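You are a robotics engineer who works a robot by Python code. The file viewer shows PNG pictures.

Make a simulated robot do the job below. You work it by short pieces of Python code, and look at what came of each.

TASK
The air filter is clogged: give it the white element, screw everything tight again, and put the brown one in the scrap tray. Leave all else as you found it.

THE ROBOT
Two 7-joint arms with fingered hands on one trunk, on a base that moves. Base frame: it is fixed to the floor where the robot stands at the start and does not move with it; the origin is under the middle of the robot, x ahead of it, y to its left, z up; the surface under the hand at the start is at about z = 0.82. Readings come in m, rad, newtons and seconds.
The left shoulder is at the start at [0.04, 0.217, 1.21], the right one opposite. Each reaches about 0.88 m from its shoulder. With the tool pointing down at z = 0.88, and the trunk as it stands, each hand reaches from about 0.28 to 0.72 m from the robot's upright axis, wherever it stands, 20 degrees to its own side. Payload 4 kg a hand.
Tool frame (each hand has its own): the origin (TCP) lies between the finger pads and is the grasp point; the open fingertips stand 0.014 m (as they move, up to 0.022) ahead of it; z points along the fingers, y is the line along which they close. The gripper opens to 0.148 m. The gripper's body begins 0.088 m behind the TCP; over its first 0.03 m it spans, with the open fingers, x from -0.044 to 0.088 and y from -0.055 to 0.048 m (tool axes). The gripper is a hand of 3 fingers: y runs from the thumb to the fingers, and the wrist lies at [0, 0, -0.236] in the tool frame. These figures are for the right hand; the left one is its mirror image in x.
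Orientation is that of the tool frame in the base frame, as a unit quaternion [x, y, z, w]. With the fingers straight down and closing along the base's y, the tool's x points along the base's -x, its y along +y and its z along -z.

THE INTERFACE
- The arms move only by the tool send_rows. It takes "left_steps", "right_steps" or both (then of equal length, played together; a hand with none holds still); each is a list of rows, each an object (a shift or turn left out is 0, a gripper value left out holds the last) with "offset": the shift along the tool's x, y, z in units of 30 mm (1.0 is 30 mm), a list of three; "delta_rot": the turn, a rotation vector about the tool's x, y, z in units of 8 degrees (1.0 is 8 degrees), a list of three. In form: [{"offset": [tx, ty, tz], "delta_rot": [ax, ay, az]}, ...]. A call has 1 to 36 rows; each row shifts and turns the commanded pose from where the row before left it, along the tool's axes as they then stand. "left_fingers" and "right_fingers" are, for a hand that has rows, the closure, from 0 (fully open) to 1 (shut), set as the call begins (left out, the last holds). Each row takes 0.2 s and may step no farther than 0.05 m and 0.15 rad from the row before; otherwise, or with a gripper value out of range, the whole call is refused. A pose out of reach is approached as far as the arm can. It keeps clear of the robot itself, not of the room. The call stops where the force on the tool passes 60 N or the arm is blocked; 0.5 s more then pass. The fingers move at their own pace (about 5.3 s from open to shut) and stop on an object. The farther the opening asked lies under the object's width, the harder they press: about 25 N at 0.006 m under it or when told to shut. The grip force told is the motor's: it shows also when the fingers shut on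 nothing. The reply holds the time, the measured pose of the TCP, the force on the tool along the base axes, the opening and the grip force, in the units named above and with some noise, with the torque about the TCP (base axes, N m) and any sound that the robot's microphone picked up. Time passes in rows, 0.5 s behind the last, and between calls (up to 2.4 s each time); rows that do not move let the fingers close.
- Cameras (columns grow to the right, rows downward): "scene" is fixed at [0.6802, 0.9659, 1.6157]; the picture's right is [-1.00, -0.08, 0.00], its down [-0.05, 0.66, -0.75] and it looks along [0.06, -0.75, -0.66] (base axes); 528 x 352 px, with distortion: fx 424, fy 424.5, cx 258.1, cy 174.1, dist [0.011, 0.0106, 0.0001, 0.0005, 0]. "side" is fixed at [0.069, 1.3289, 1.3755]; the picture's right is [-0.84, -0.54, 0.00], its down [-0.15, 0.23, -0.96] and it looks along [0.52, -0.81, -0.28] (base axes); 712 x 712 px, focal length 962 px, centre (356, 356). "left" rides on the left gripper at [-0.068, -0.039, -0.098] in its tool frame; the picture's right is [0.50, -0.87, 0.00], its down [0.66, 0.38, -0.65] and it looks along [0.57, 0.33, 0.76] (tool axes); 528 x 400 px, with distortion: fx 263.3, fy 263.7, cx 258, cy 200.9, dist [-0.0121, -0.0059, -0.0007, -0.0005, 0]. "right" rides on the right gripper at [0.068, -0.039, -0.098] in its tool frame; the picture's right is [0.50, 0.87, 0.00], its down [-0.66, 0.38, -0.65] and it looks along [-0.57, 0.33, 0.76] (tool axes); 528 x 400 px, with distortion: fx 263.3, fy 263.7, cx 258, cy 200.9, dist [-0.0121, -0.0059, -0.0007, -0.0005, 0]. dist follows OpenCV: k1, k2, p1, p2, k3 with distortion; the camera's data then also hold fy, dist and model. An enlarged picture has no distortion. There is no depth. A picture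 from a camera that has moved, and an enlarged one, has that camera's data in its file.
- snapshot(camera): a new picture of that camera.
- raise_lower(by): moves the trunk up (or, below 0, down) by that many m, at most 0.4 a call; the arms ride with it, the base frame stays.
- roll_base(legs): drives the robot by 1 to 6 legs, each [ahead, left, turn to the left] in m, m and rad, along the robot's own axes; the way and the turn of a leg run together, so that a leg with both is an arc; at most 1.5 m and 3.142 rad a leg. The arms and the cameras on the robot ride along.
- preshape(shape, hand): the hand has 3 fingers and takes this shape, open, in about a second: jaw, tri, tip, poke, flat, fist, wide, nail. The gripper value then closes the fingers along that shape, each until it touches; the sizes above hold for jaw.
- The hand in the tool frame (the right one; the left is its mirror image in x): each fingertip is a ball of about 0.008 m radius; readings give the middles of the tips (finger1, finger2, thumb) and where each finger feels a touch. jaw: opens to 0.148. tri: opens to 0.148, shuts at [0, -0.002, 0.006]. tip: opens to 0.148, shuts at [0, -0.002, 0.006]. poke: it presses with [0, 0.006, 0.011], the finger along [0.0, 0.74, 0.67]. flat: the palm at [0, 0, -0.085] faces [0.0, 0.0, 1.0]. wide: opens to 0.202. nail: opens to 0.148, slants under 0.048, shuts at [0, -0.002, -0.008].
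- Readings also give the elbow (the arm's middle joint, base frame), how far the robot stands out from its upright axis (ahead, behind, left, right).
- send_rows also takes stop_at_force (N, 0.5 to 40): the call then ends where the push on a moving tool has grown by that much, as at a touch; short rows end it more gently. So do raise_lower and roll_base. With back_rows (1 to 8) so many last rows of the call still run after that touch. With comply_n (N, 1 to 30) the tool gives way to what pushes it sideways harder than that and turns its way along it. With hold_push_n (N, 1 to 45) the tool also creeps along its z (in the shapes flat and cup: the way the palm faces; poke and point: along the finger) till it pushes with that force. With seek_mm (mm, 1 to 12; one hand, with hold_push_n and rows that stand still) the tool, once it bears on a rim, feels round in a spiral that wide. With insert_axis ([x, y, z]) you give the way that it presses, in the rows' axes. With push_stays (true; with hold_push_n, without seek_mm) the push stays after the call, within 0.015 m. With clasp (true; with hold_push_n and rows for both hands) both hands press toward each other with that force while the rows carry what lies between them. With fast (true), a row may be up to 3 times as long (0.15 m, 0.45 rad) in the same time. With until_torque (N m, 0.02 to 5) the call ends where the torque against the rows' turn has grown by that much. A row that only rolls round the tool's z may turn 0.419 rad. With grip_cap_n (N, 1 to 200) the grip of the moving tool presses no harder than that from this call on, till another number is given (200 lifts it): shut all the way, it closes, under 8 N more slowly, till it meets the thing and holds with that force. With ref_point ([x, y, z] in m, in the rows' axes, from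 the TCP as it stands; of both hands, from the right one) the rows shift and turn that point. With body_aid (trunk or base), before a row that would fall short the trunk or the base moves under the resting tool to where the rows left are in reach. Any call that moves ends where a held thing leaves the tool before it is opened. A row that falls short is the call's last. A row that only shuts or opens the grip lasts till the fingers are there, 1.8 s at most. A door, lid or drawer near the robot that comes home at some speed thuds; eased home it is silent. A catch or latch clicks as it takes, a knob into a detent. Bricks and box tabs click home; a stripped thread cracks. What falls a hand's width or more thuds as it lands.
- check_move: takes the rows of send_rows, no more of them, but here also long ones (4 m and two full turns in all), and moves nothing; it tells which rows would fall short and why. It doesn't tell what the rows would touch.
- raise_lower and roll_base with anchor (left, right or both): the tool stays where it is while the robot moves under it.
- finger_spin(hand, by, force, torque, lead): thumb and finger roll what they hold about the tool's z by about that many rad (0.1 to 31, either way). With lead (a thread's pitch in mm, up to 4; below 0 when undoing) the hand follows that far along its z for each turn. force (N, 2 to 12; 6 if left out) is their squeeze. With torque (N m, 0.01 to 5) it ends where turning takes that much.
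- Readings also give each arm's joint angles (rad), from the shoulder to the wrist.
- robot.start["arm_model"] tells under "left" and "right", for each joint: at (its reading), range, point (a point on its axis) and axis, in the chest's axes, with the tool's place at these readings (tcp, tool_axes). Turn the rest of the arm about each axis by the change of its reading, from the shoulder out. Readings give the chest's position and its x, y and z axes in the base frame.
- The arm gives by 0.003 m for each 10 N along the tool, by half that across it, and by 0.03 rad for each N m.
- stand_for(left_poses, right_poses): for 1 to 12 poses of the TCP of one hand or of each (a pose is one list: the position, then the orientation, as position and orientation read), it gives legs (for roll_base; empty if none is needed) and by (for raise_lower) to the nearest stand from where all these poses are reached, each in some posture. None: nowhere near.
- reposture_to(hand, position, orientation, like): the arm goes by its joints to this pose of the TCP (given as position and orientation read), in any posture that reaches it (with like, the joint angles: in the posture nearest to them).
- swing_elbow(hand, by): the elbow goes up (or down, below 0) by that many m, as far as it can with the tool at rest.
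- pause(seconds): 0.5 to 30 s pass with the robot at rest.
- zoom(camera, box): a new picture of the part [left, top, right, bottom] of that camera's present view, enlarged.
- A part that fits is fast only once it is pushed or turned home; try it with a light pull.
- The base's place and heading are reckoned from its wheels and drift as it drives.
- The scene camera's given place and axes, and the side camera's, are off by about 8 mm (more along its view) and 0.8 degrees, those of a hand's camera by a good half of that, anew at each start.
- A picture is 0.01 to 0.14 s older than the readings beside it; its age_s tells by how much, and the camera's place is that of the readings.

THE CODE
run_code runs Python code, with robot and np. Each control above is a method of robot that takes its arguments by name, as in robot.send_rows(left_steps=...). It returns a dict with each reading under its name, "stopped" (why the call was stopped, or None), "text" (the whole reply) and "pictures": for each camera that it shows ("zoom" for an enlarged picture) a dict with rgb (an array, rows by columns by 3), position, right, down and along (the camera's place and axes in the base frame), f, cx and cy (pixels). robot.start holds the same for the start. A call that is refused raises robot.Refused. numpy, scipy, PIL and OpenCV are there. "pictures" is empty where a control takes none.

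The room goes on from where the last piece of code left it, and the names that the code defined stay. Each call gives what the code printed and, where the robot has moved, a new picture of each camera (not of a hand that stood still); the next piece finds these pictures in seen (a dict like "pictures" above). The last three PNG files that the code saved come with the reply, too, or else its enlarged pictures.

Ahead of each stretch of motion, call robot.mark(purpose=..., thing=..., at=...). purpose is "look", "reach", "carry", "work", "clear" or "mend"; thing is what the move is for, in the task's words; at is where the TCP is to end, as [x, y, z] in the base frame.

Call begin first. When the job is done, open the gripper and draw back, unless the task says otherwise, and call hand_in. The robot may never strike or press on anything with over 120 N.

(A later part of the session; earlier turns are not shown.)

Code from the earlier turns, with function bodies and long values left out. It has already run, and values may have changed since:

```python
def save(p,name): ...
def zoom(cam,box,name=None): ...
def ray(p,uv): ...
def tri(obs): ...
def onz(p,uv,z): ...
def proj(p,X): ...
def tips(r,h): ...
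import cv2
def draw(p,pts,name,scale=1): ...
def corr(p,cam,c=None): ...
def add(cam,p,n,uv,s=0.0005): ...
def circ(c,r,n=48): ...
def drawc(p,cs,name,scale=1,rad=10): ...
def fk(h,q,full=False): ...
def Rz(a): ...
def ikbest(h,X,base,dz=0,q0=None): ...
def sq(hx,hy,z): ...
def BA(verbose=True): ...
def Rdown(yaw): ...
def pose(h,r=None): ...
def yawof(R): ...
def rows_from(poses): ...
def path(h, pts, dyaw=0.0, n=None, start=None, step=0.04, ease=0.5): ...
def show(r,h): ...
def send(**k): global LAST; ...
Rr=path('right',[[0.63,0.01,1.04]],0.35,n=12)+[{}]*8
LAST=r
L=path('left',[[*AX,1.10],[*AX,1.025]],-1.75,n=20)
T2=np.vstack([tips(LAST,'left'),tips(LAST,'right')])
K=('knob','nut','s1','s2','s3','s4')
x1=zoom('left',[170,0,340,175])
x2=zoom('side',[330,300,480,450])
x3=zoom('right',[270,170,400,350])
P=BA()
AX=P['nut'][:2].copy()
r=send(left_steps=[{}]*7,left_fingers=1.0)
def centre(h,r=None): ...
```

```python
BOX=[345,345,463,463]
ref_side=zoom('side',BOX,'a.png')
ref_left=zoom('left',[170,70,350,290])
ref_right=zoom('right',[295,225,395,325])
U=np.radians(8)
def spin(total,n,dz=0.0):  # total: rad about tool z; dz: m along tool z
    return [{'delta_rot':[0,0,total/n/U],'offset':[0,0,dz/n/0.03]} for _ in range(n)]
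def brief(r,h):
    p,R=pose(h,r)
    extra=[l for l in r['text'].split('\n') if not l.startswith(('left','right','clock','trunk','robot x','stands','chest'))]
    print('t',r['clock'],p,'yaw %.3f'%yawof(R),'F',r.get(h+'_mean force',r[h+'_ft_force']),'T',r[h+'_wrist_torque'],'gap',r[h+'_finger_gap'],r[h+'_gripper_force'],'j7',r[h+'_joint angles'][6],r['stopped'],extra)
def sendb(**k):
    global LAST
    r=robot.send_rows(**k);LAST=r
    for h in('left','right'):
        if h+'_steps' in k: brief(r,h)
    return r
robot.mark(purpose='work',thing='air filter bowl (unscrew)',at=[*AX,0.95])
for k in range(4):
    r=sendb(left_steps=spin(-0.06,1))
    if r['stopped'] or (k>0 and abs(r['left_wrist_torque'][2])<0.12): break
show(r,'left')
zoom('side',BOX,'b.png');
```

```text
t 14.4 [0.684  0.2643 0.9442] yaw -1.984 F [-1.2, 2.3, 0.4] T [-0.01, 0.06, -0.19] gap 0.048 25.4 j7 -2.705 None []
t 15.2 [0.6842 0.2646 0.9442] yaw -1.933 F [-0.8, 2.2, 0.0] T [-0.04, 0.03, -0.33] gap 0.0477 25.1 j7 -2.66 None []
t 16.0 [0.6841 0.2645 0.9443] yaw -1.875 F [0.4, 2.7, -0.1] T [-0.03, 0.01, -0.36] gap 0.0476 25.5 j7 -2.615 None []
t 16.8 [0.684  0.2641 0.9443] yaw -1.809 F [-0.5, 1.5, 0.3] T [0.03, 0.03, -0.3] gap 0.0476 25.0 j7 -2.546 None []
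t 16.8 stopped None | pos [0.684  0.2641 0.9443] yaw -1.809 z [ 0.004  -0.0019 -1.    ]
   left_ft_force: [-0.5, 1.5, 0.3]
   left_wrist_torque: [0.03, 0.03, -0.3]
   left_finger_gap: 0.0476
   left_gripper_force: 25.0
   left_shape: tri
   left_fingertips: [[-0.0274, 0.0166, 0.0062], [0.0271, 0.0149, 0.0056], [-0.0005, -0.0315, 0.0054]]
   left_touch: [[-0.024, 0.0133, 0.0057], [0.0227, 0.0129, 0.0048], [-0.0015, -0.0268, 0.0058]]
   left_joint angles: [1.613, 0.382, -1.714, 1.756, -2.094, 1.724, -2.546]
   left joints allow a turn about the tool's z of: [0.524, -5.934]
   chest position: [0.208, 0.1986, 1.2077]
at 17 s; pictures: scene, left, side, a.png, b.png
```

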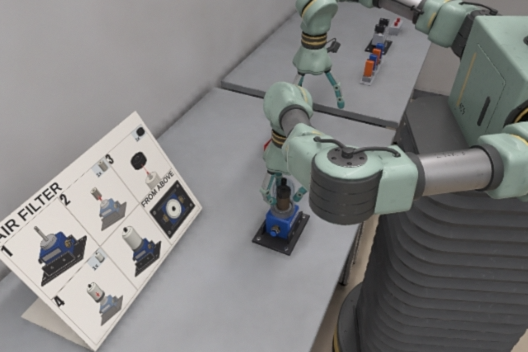

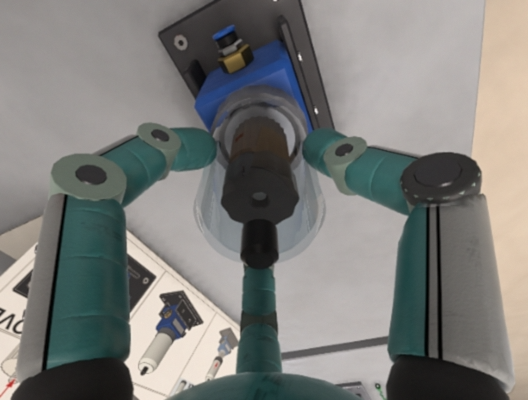

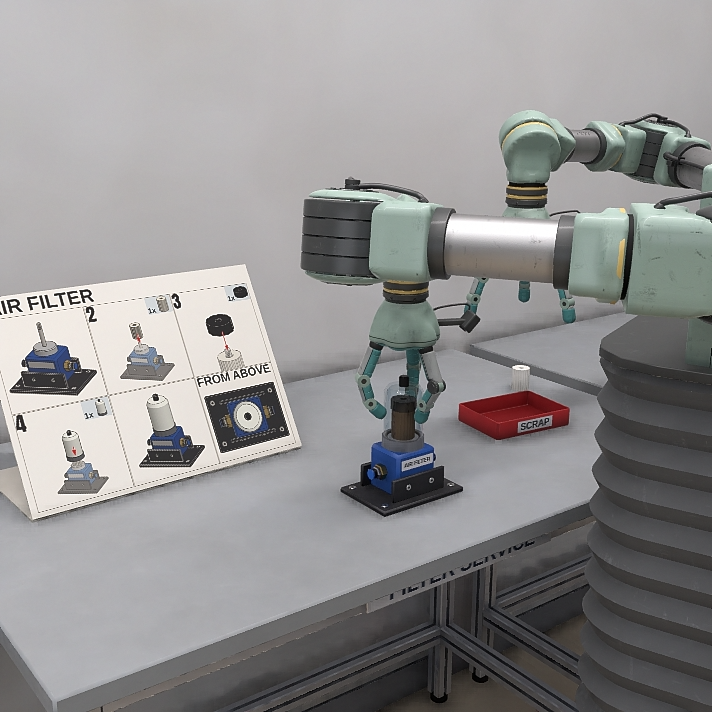

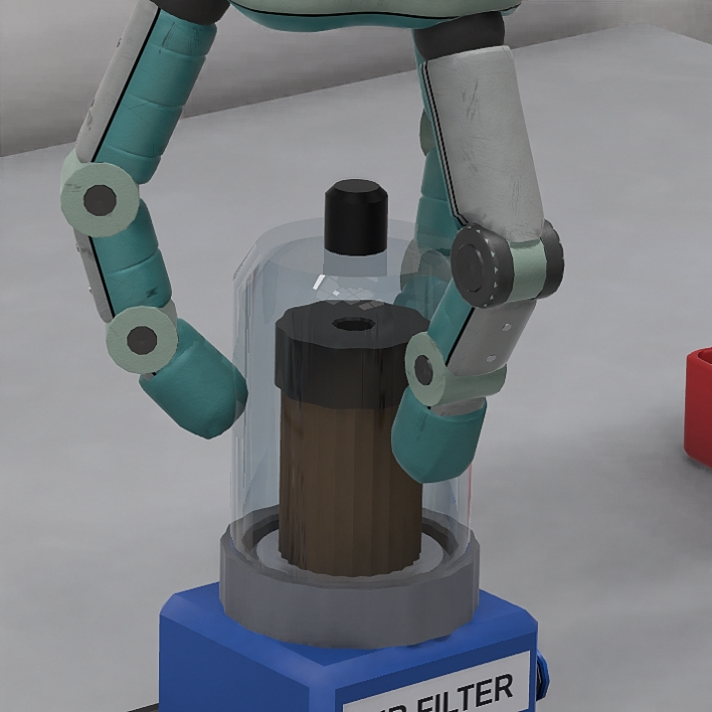

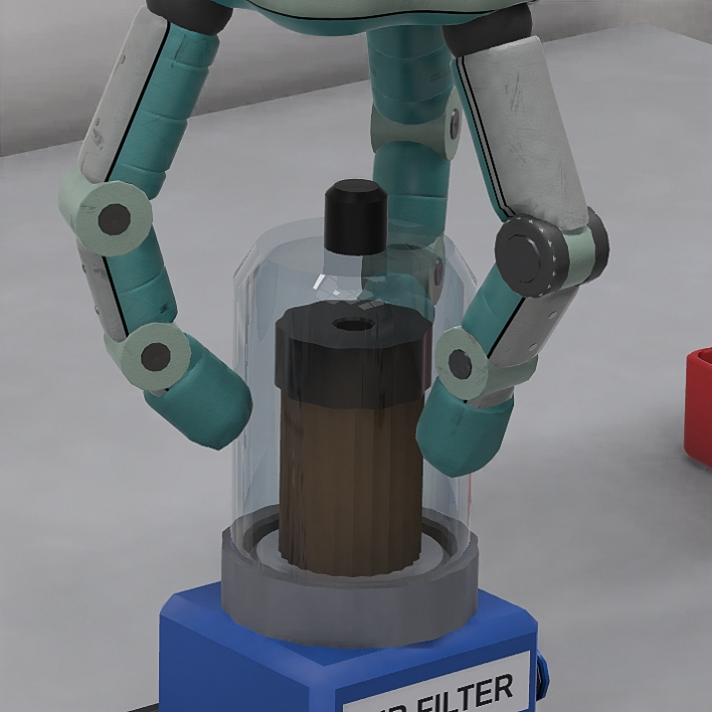

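```python
r=sendb(left_steps=spin(-0.4,2,-0.0001))
r=sendb(left_steps=spin(-2.4,7,-0.0008))
a=zoom('side',BOX,'a.png')
def shift(a,b,box):
    x0,y0,x1,y1=box
    A=cv2.cvtColor(np.asarray(a['rgb']).astype('uint8'),cv2.COLOR_RGB2GRAY).astype('float32');Bm=cv2.cvtColor(np.asarray(b['rgb']).astype('uint8'),cv2.COLOR_RGB2GRAY).astype('float32')
    m=cv2.matchTemplate(Bm,A[y0:y1,x0:x1],cv2.TM_CCOEFF_NORMED);j,i=np.unravel_index(m.argmax(),m.shape)
    sub=lambda l,c,r:0.5*(l-r)/(l-2*c+r)
    return np.array([i+sub(*m[j,i-1:i+2])-x0,j+sub(*m[j-1:j+2,i])-y0]),m.max()
KB=(318,172,394,225)
print(shift(ref_side,a,KB),'px; mm/px',1.29/a['f']*1000/0.96)
```

```text
t 17.8 [0.6836 0.2635 0.9447] yaw -1.398 F [3.4, -1.1, -0.2] T [0.02, -0.01, -0.04] gap 0.0476 25.1 j7 -2.159 None []
t 19.8 [0.682  0.2632 0.9453] yaw 1.004 F [-0.1, 4.4, 0.0] T [0.07, 0.01, -0.04] gap 0.0482 24.8 j7 0.012 None []
(array([-0.0189, -4.1428]), np.float32(0.9946263)) px; mm/px 0.23142566822816207
at 20 s; pictures: scene, left, side, a.png
```

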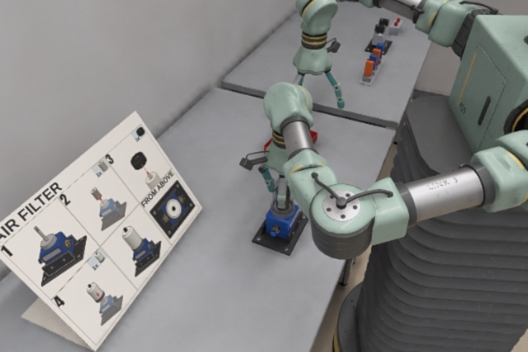

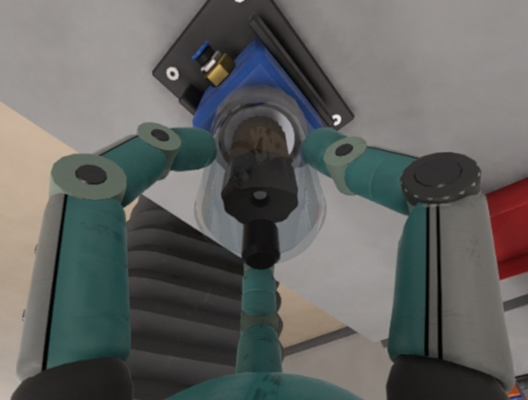

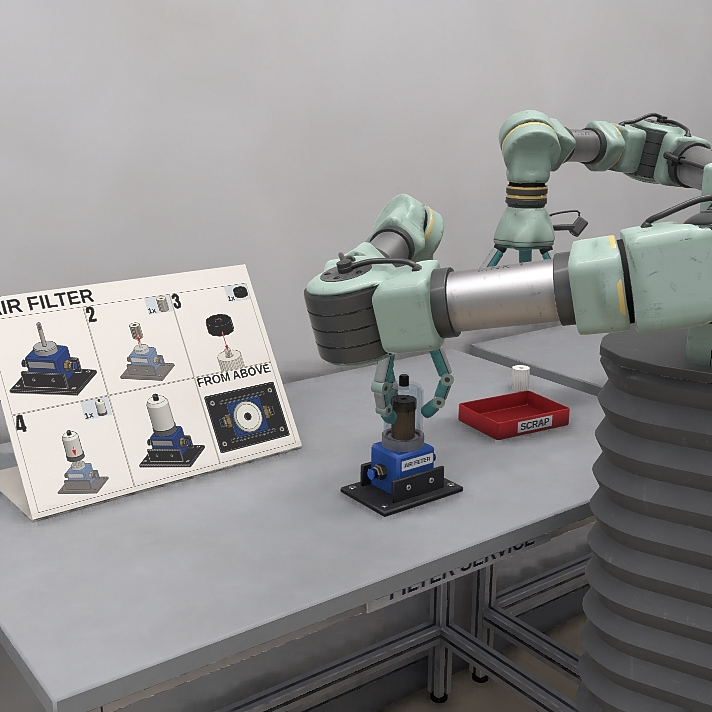

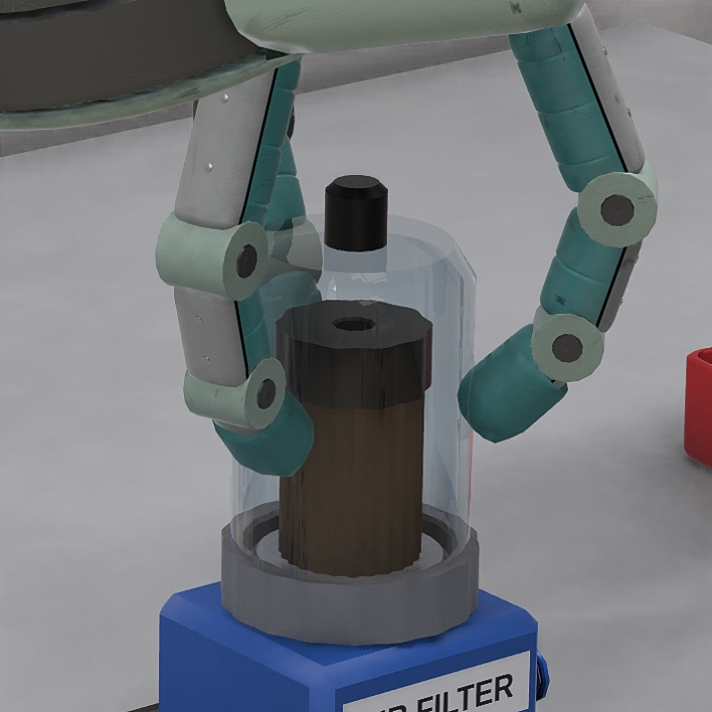

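```python
print(LAST['left_elbow'],LAST['left_joint angles'],LAST['chest position'],LAST.get("left joints allow a turn about the tool's z of"))
print(robot.check_move(left_steps=spin(-3.0,8,-0.002))['text'])
r=send(left_steps=spin(-3.0,8,-0.002));print(r['left_elbow'])
a=zoom('side',BOX,'a.png');print(shift(ref_side,a,KB))
zoom('right',[295,225,395,325],'b.png');
```

```text
[0.5833, 0.5267, 1.1399] [1.353, 0.374, -1.349, 1.758, -2.51, 2.164, 0.012] [0.2082, 0.1995, 1.2094] [3.316, -3.142]
every row is in reach
left fingertips at the last pose, as now bent (base frame): [[0.677, 0.234, 0.943], [0.712, 0.275, 0.943], [0.659, 0.285, 0.941]]
t 22.0 stopped None | pos [0.6828 0.2644 0.9467] yaw -2.288 z [ 0.0018  0.0008 -1.    ]
   left_ft_force: [1.3, -0.8, -3.3]
   left_wrist_torque: [0.01, 0.05, -0.02]
   left_finger_gap: 0.0477
   left_gripper_force: 24.9
   left_shape: tri
   left_fingertips: [[-0.0269, 0.0149, 0.0049], [0.0271, 0.0139, 0.0055], [-0.0005, -0.0315, 0.0054]]
   left_touch: [[-0.0239, 0.0121, 0.0053], [0.0223, 0.0126, 0.0048], [0.0003, -0.0271, 0.0059]]
   left_joint angles: [1.29, 0.353, -1.25, 1.752, -2.651, 2.309, 2.894]
   left joints allow a turn about the tool's z of: [6.283, -0.175]
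   chest position: [0.2094, 0.1981, 1.2093]
[0.5813, 0.5196, 1.1213]
(array([-0.131 , -8.0416]), np.float32(0.9466927))
at 22 s; pictures: scene, left, side, a.png, b.png
```

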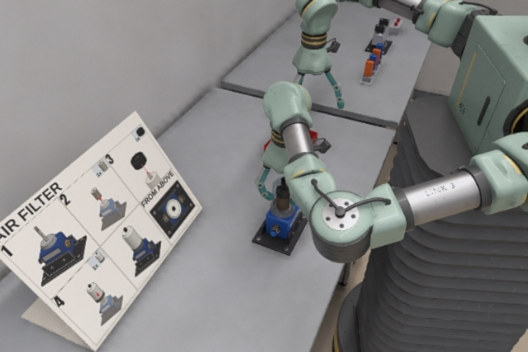

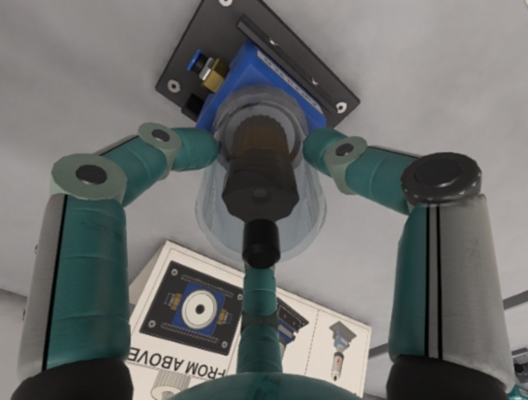

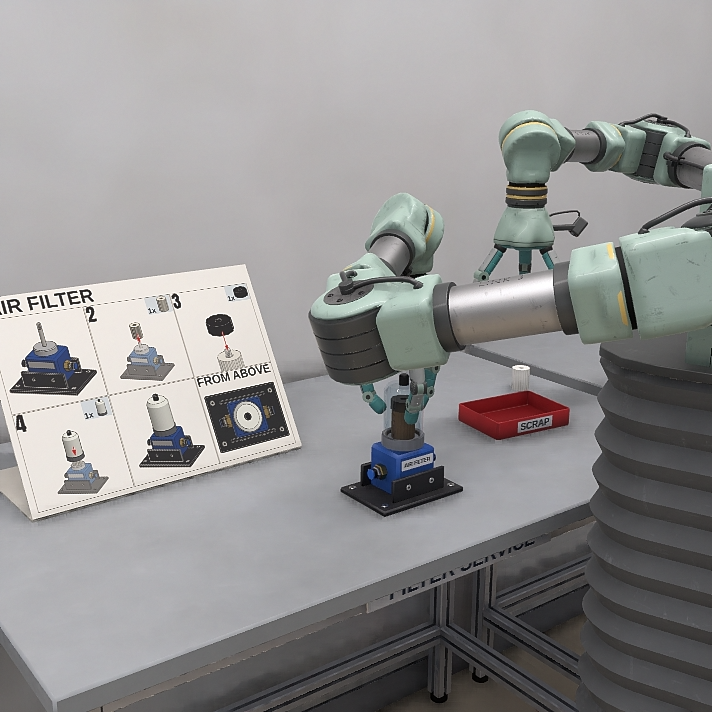

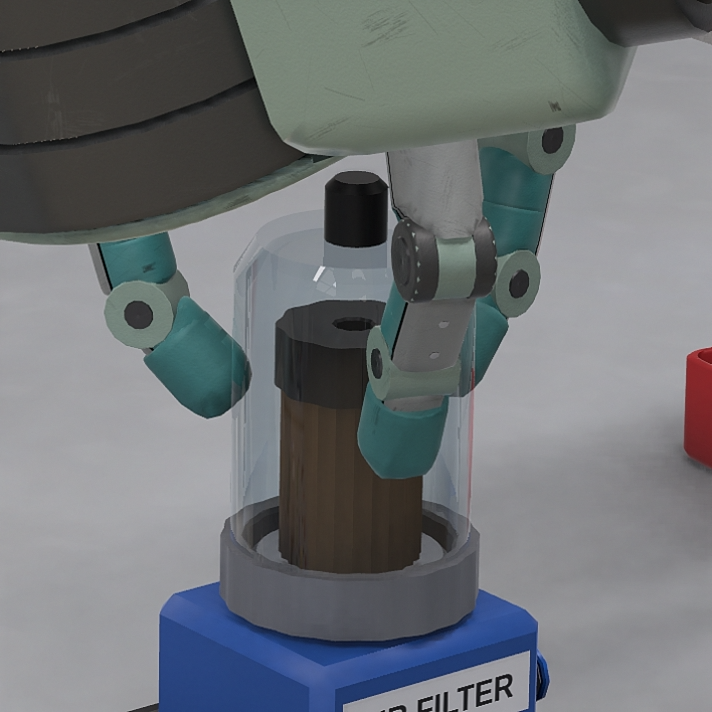

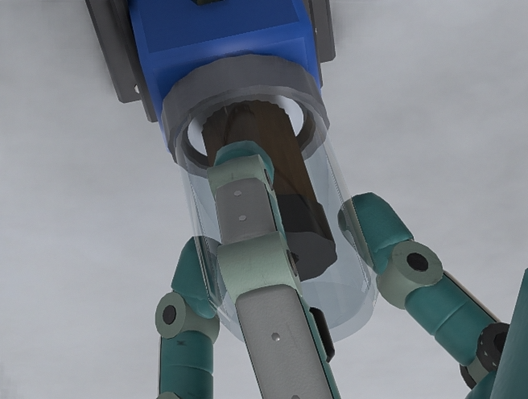

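```python
r=sendb(left_steps=[{}],left_fingers=0.56)
assert r['left_finger_gap']>0.058
r=sendb(left_steps=spin(5.9,15))
r=sendb(left_steps=[{}]*3,left_fingers=1.0);print(centre('left'))
assert r['left_gripper_force']>15
r=send(left_steps=spin(-5.9,15,-0.003))
a=zoom('side',BOX,'a.png');print(shift(ref_side,a,KB))
```

```text
t 23.1 [0.6828 0.2659 0.9478] yaw -2.286 F [0.48, -0.53, -1.69] T [-0.02, 0.03, -0.03] gap 0.0638 0.1 j7 2.894 None []
t 26.8 [0.6826 0.2662 0.9479] yaw -1.897 F [0.0, 0.1, -0.1] T [0.02, -0.01, 0.01] gap 0.0646 0.0 j7 -2.539 None []
t 28.3 [0.6838 0.2654 0.9475] yaw -1.897 F [-0.37, 0.5, 0.2] T [0.02, 0.03, -0.01] gap 0.0472 24.7 j7 -2.539 None []
(array([-0.0005,  0.0003,  0.0062]), np.float64(0.0311117663498042), array([0.684 , 0.2648, 0.9413]))
t 32.0 stopped None | pos [0.6828 0.266  0.9494] yaw -2.277 z [ 0.0053 -0.002  -1.    ]
   left_ft_force: [2.3, 1.8, -1.5]
   left_wrist_torque: [-0.02, 0.0, -0.03]
   left_finger_gap: 0.0471
   left_gripper_force: 25.2
   left_shape: tri
   left_fingertips: [[-0.0271, 0.0157, 0.0056], [0.027, 0.0149, 0.006], [-0.0004, -0.0308, 0.0064]]
   left_touch: [[-0.0247, 0.0129, 0.0055], [0.0231, 0.0133, 0.006], [0.0007, -0.026, 0.0058]]
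   left_joint angles: [1.304, 0.36, -1.262, 1.759, -2.625, 2.288, 2.925]
   left joints allow a turn about the tool's z of: [6.283, -0.175]
   chest position: [0.209, 0.1983, 1.21]
(array([  0.1117, -16.252 ]), np.float32(0.9646079))
at 32 s; pictures: scene, left, side, a.png
```

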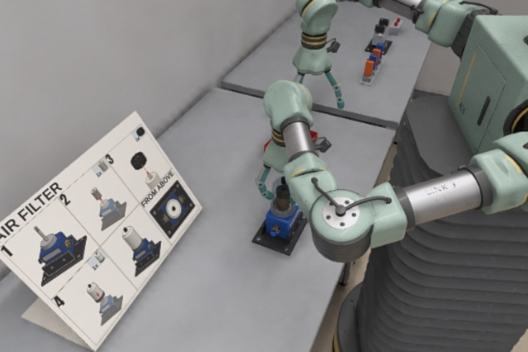

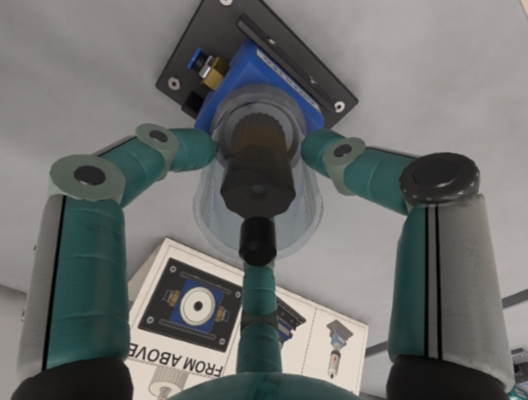

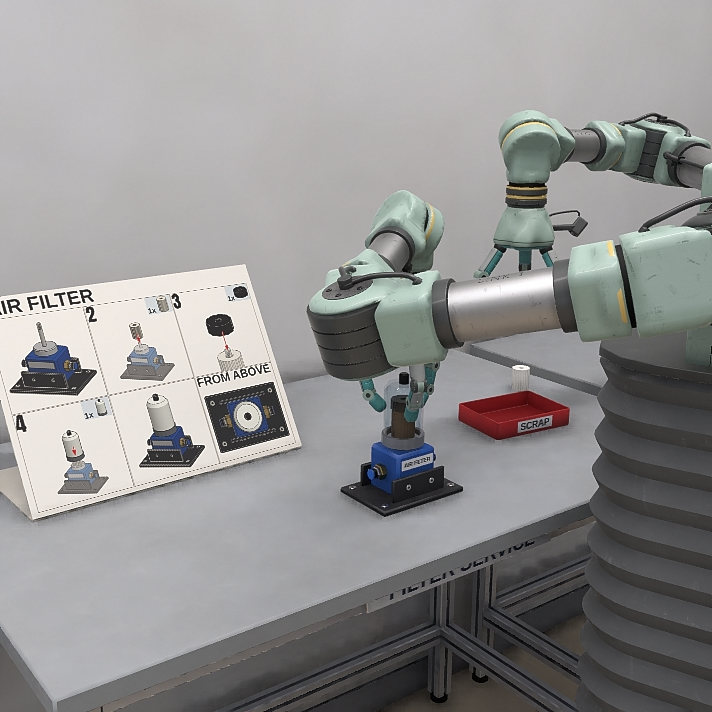

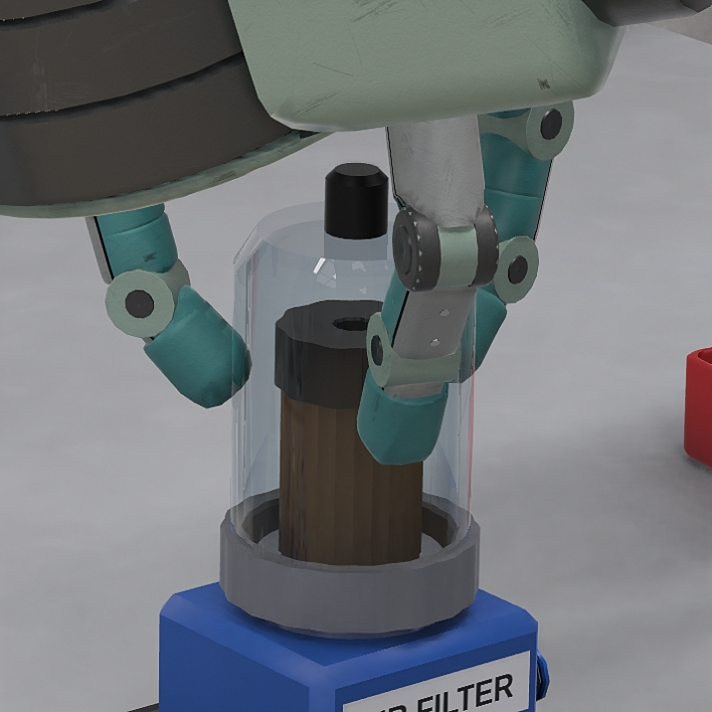

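```python
r=sendb(left_steps=[{}],left_fingers=0.56)
assert r['left_finger_gap']>0.058
r=sendb(left_steps=spin(5.9,15,0.001))
r=sendb(left_steps=[{}]*3,left_fingers=1.0);print(centre('left'))
assert r['left_gripper_force']>15
r=send(left_steps=spin(-5.9,15,-0.0033))
a=zoom('side',BOX,'a.png');print(shift(ref_side,a,KB))
```

```text
t 33.3 [0.6823 0.2634 0.9502] yaw -2.279 F [0.57, 0.67, -0.71] T [0.03, -0.01, 0.04] gap 0.0642 0.0 j7 2.922 None []
t 37.0 [0.6827 0.2648 0.9492] yaw -1.899 F [-0.9, -0.6, -0.5] T [-0.01, 0.02, 0.01] gap 0.0642 0.0 j7 -2.543 None []
t 38.7 [0.6835 0.2641 0.9474] yaw -1.899 F [-0.55, 0.18, -0.02] T [-0.01, 0.01, 0.0] gap 0.0482 25.0 j7 -2.543 None []
(array([0.0001, 0.0008, 0.0056]), np.float64(0.031345419633275716), array([0.6843, 0.2639, 0.9418]))
t 42.4 stopped None | pos [0.6825 0.2642 0.9509] yaw -2.279 z [ 0.0035 -0.0028 -1.    ]
   left_ft_force: [-1.6, 2.3, -2.4]
   left_wrist_torque: [0.02, 0.05, -0.04]
   left_finger_gap: 0.0482
   left_gripper_force: 25.4
   left_shape: tri
   left_fingertips: [[-0.0277, 0.0154, 0.0056], [0.0271, 0.015, 0.0063], [0.0001, -0.0305, 0.0056]]
   left_touch: [[-0.0225, 0.013, 0.0053], [0.0236, 0.0126, 0.005], [-0.0002, -0.0271, 0.0045]]
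   left_joint angles: [1.309, 0.36, -1.271, 1.758, -2.611, 2.272, 2.932]
   left joints allow a turn about the tool's z of: [6.283, -0.175]
   chest position: [0.2077, 0.1987, 1.2099]
(array([  0.0867, -24.5295]), np.float32(0.9719578))
at 42 s; pictures: scene, side, a.png
```

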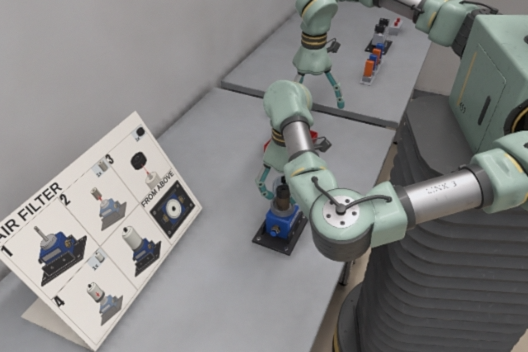

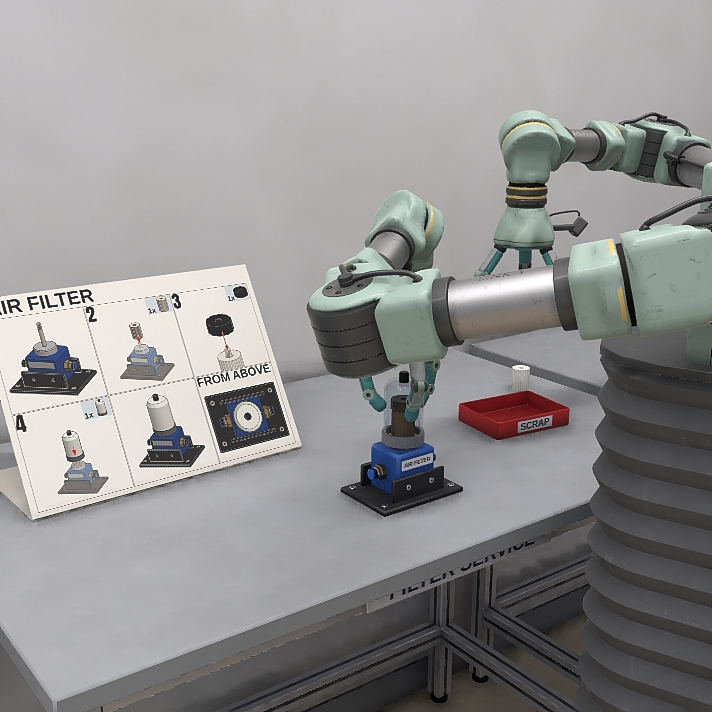

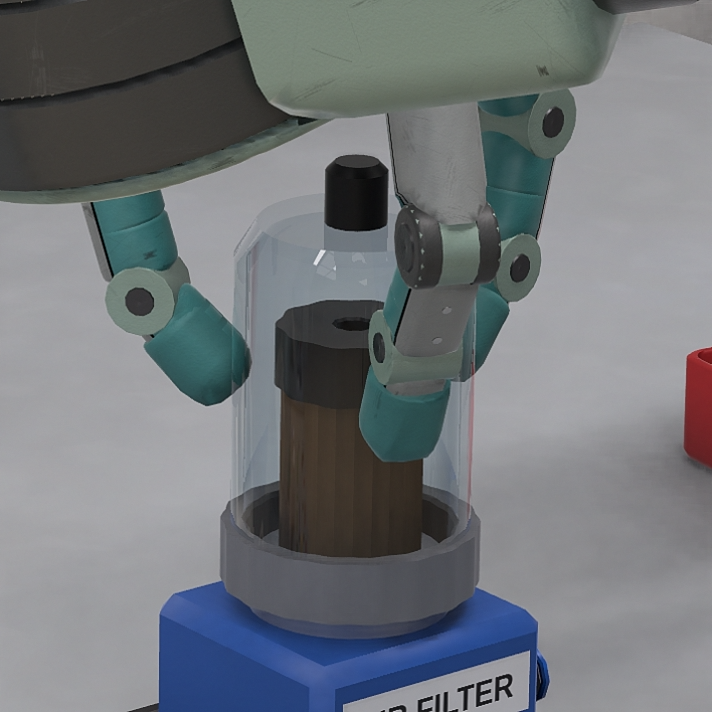

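```python
r=sendb(left_steps=[{}],left_fingers=0.56)
assert r['left_finger_gap']>0.058
r=sendb(left_steps=spin(5.9,15,0.0))
r=sendb(left_steps=[{}]*3,left_fingers=1.0);print(centre('left'))
assert r['left_gripper_force']>15
r=send(left_steps=spin(-2.8,7,-0.0024))
a=zoom('side',BOX,'a.png');print(shift(ref_side,a,KB), 'expected px if on thread',(17.84+2.8)/2/np.pi*2/0.2314)
```

```text
t 43.5 [0.6839 0.2637 0.952 ] yaw -2.283 F [-0.58, 0.86, -2.25] T [0.04, -0.02, 0.01] gap 0.0649 0.1 j7 2.932 None []
t 47.3 [0.6844 0.2638 0.9514] yaw -1.902 F [-1.3, -0.1, -0.2] T [0.01, -0.01, -0.01] gap 0.0649 0.0 j7 -2.548 None []
t 48.8 [0.6838 0.2655 0.9508] yaw -1.899 F [-0.31, 0.35, 0.04] T [0.06, 0.02, -0.01] gap 0.0486 25.2 j7 -2.546 None []
(array([ 0.    , -0.0001,  0.0053]), np.float64(0.031248217982692485), array([0.6838, 0.2655, 0.9455]))
t 50.9 stopped None | pos [0.6835 0.2657 0.9526] yaw 0.905 z [ 0.0045 -0.0001 -1.    ]
   left_ft_force: [-1.3, 1.0, -1.2]
   left_wrist_torque: [0.02, 0.07, 0.03]
   left_finger_gap: 0.0489
   left_gripper_force: 24.7
   left_shape: tri
   left_fingertips: [[-0.027, 0.0151, 0.005], [0.0263, 0.0162, 0.0056], [-0.0008, -0.0313, 0.0043]]
   left_touch: [[-0.0241, 0.0126, 0.0048], [0.0224, 0.0128, 0.0047], [-0.0001, -0.0267, 0.0051]]
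   left_joint angles: [1.639, 0.38, -1.73, 1.754, -2.059, 1.71, 0.168]
   left joints allow a turn about the tool's z of: [3.142, -3.316]
   chest position: [0.2088, 0.1991, 1.21]
(array([ -5.7693, -35.7937]), np.float32(0.945746)) expected px if on thread 28.39203133463025
at 51 s; pictures: scene, left, side, a.png
```

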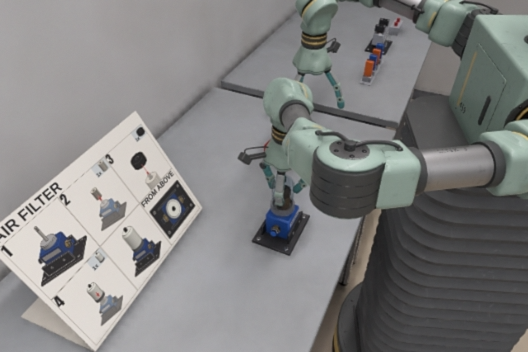

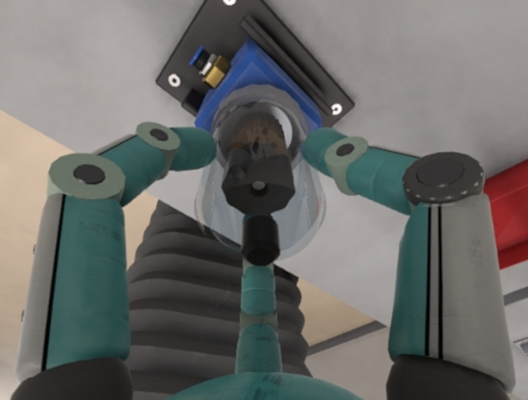

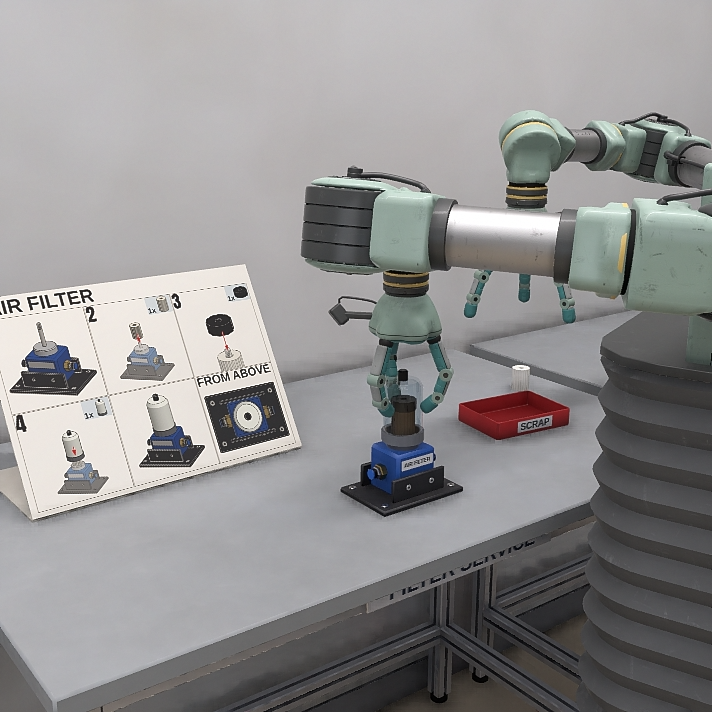

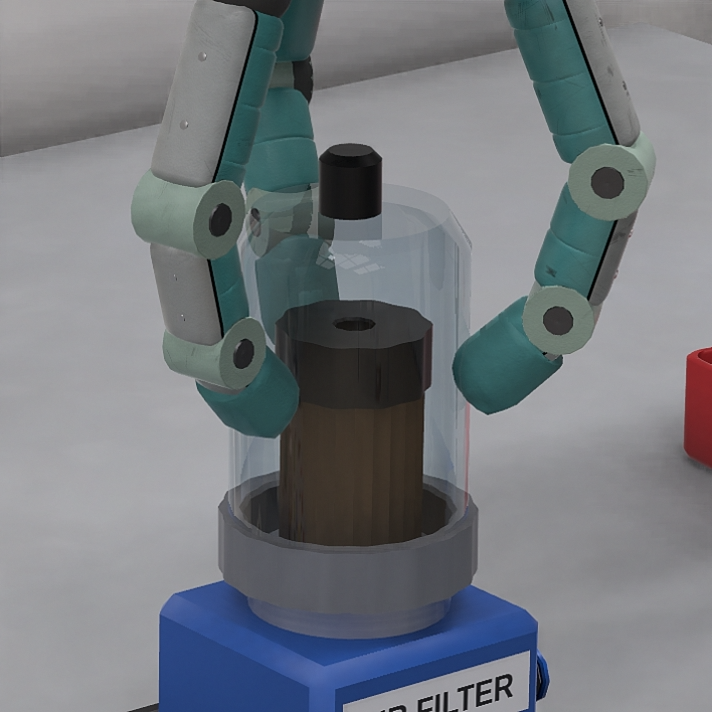

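```python
BOWL_OFF=dict(pose=pose('left'),side=a)
PARK=np.array([0.70,0.425])
robot.mark(purpose='carry',thing='air filter bowl',at=[*PARK,0.875])
r=sendb(left_steps=spin(0,3,-0.012),stop_at_force=6)
assert not r['stopped']
r=sendb(left_steps=path('left',[[*AX,1.055],[*PARK,1.03],[*PARK,0.886]],-1.2,n=22))
zoom('side',[230,380,430,580],'a.png');print(centre('left'))
```

```text
t 52.2 [0.6836 0.2639 0.9652] yaw 0.904 F [1.1, 0.9, -0.3] T [-0.02, 0.04, 0.02] gap 0.0489 25.6 j7 0.161 None []
t 57.3 [0.7006 0.4267 0.8849] yaw -0.299 F [0.0, -0.6, -0.5] T [-0.01, 0.02, 0.0] gap 0.0488 25.6 j7 -1.265 None []
(array([-0.0028, -0.0008,  0.005 ]), np.float64(0.03060028548619675), array([0.7031, 0.4251, 0.8799]))
at 57 s; pictures: scene, left, side, a.png
```

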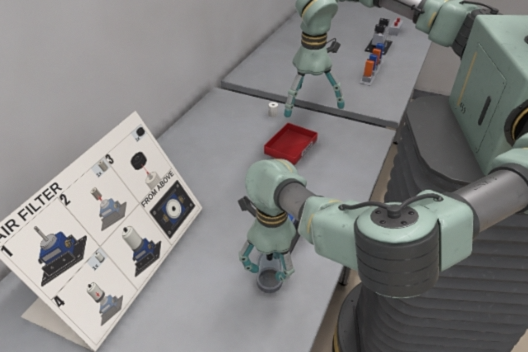

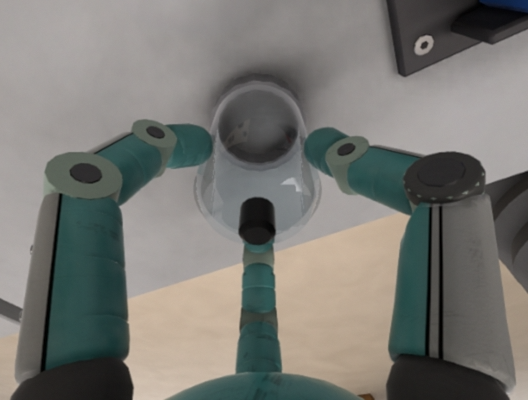

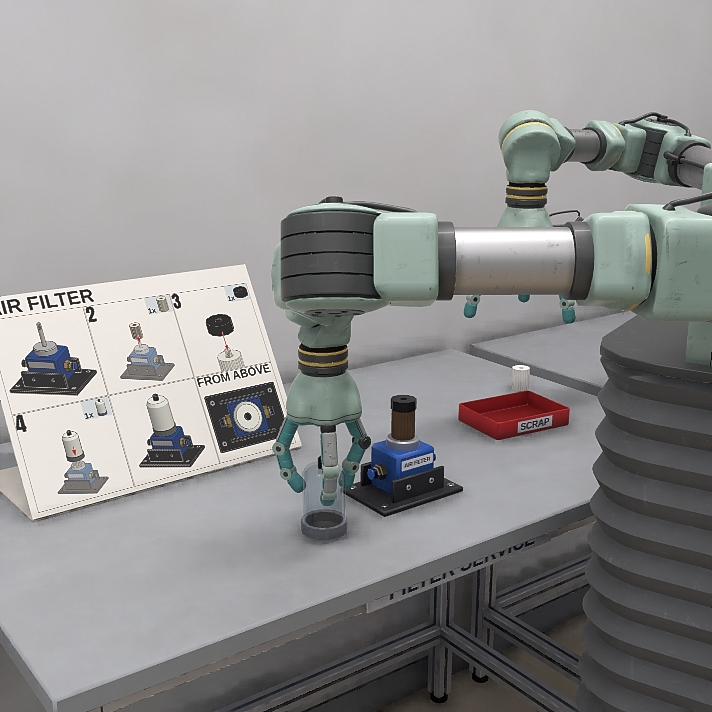

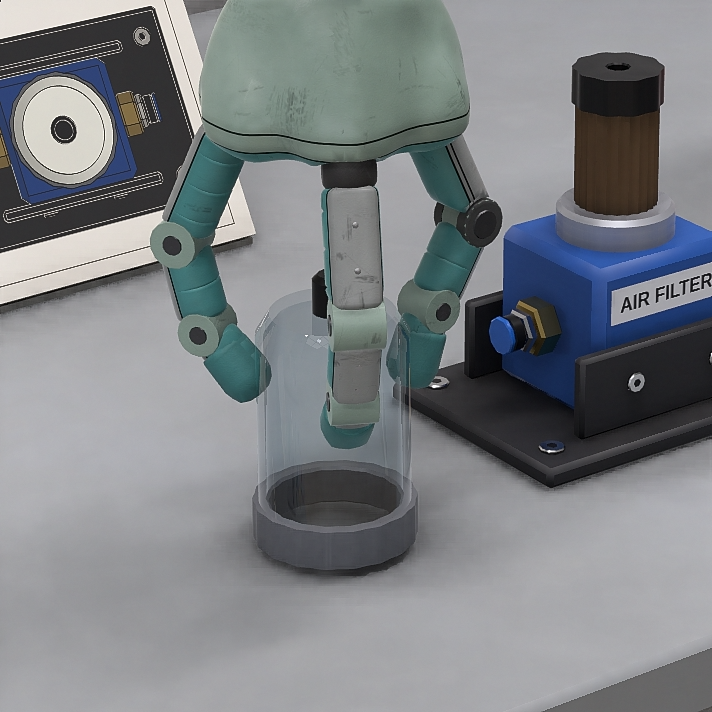

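```python
r=sendb(left_steps=spin(0,2,0.007)+spin(0,6,0.010),stop_at_force=2.5)
print(centre('left'))
BOWL_SET=pose('left')
assert r['stopped']
robot.mark(purpose='clear',thing='air filter bowl',at=[*PARK,0.96])
r=sendb(left_steps=[{}],left_fingers=0.52)
zoom('side',[230,380,430,580],'a.png')
nut_side=zoom('side',BOX,'b.png')
nut_right=zoom('right',[295,225,395,325],'c.png')
```

```text
t 58.5 [0.7006 0.4258 0.882 ] yaw -0.299 F [0.7, -0.3, 0.4] T [0.05, -0.01, 0.04] gap 0.0489 25.1 j7 -1.264 stopped in row 3 (left hand): the force on the tool changed by as much as was asked; the commanded pose now lies on the row's line, as far along as the tool got ["stopped in row 3 (left hand): the force on the tool changed by as much as was asked; the commanded pose now lies on the row's line, as far along as the tool got"]
(array([-0.0029, -0.0018,  0.0053]), np.float64(0.0311343870954432), array([0.7028, 0.4232, 0.8767]))
t 59.6 [0.699  0.4254 0.8823] yaw -0.299 F [-0.02, 0.25, -0.11] T [0.02, -0.02, -0.02] gap 0.071 0.0 j7 -1.262 None []
at 60 s; pictures: scene, left, side, a.png, b.png, c.png
```

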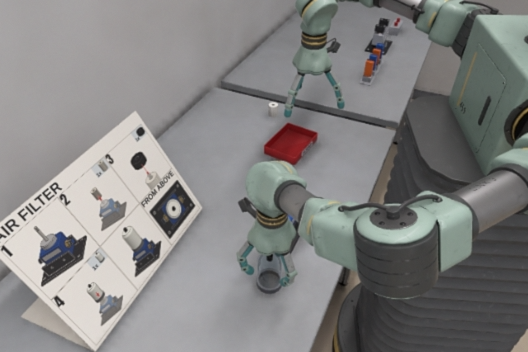

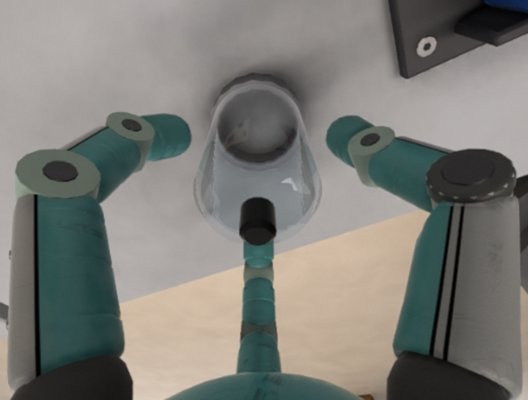

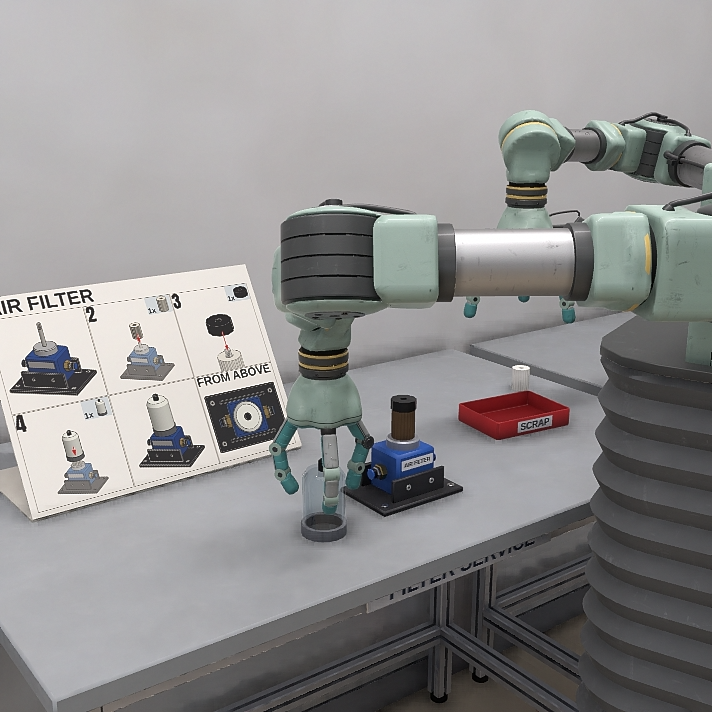

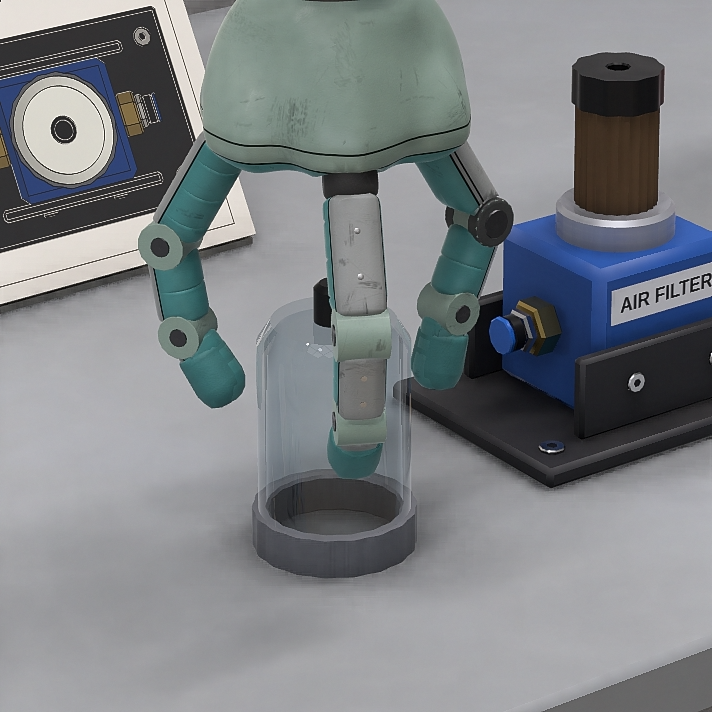

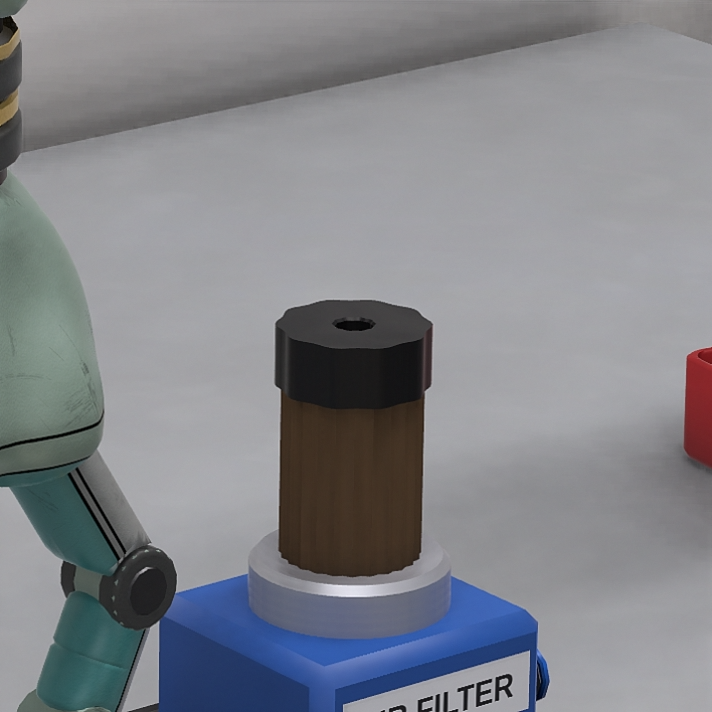

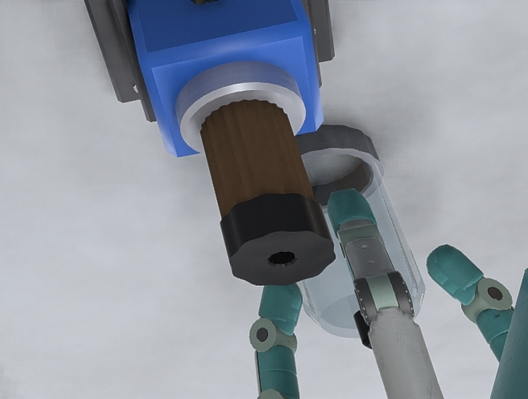

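```python
park_left=zoom('left',[170,60,350,280],'a.png')
ps=[robot.snapshot(camera='left') for _ in range(4)]
print([p['pictures']['left']['position'] for p in ps],ps[0].keys())
AX=np.array([0.6835,0.2646])
robot.mark(purpose='reach',thing='air filter nut',at=[*AX,0.955])
st=(np.array([0.6998,0.4256,0.8822]),pose('left')[1])
r=sendb(left_steps=path('left',[[0.7005,0.425,1.01],[*AX,1.015],[*AX,0.985]],-1.55,n=18,start=st))
x4=zoom('left',[170,30,340,205]); drawc(corr(x4,'left'),[circ(P['nut'],0.0175),[P['nut']]],'b.png',2,24)
print(r["left joints allow a turn about the tool's z of"])
```

```text
[array([0.7547, 0.3688, 0.9804]), array([0.7547, 0.3688, 0.9804]), array([0.7547, 0.3688, 0.9804]), array([0.7547, 0.3688, 0.9804])] dict_keys(['stopped', 'text', 'taken', 'pictures'])
t 63.8 [0.6832 0.264  0.9854] yaw -1.847 F [0.1, 0.2, -0.5] T [0.02, 0.01, -0.02] gap 0.0711 0.0 j7 -2.545 None []
[0.349, -6.109]
at 64 s; pictures: scene, left, side, a.png, b.png
```

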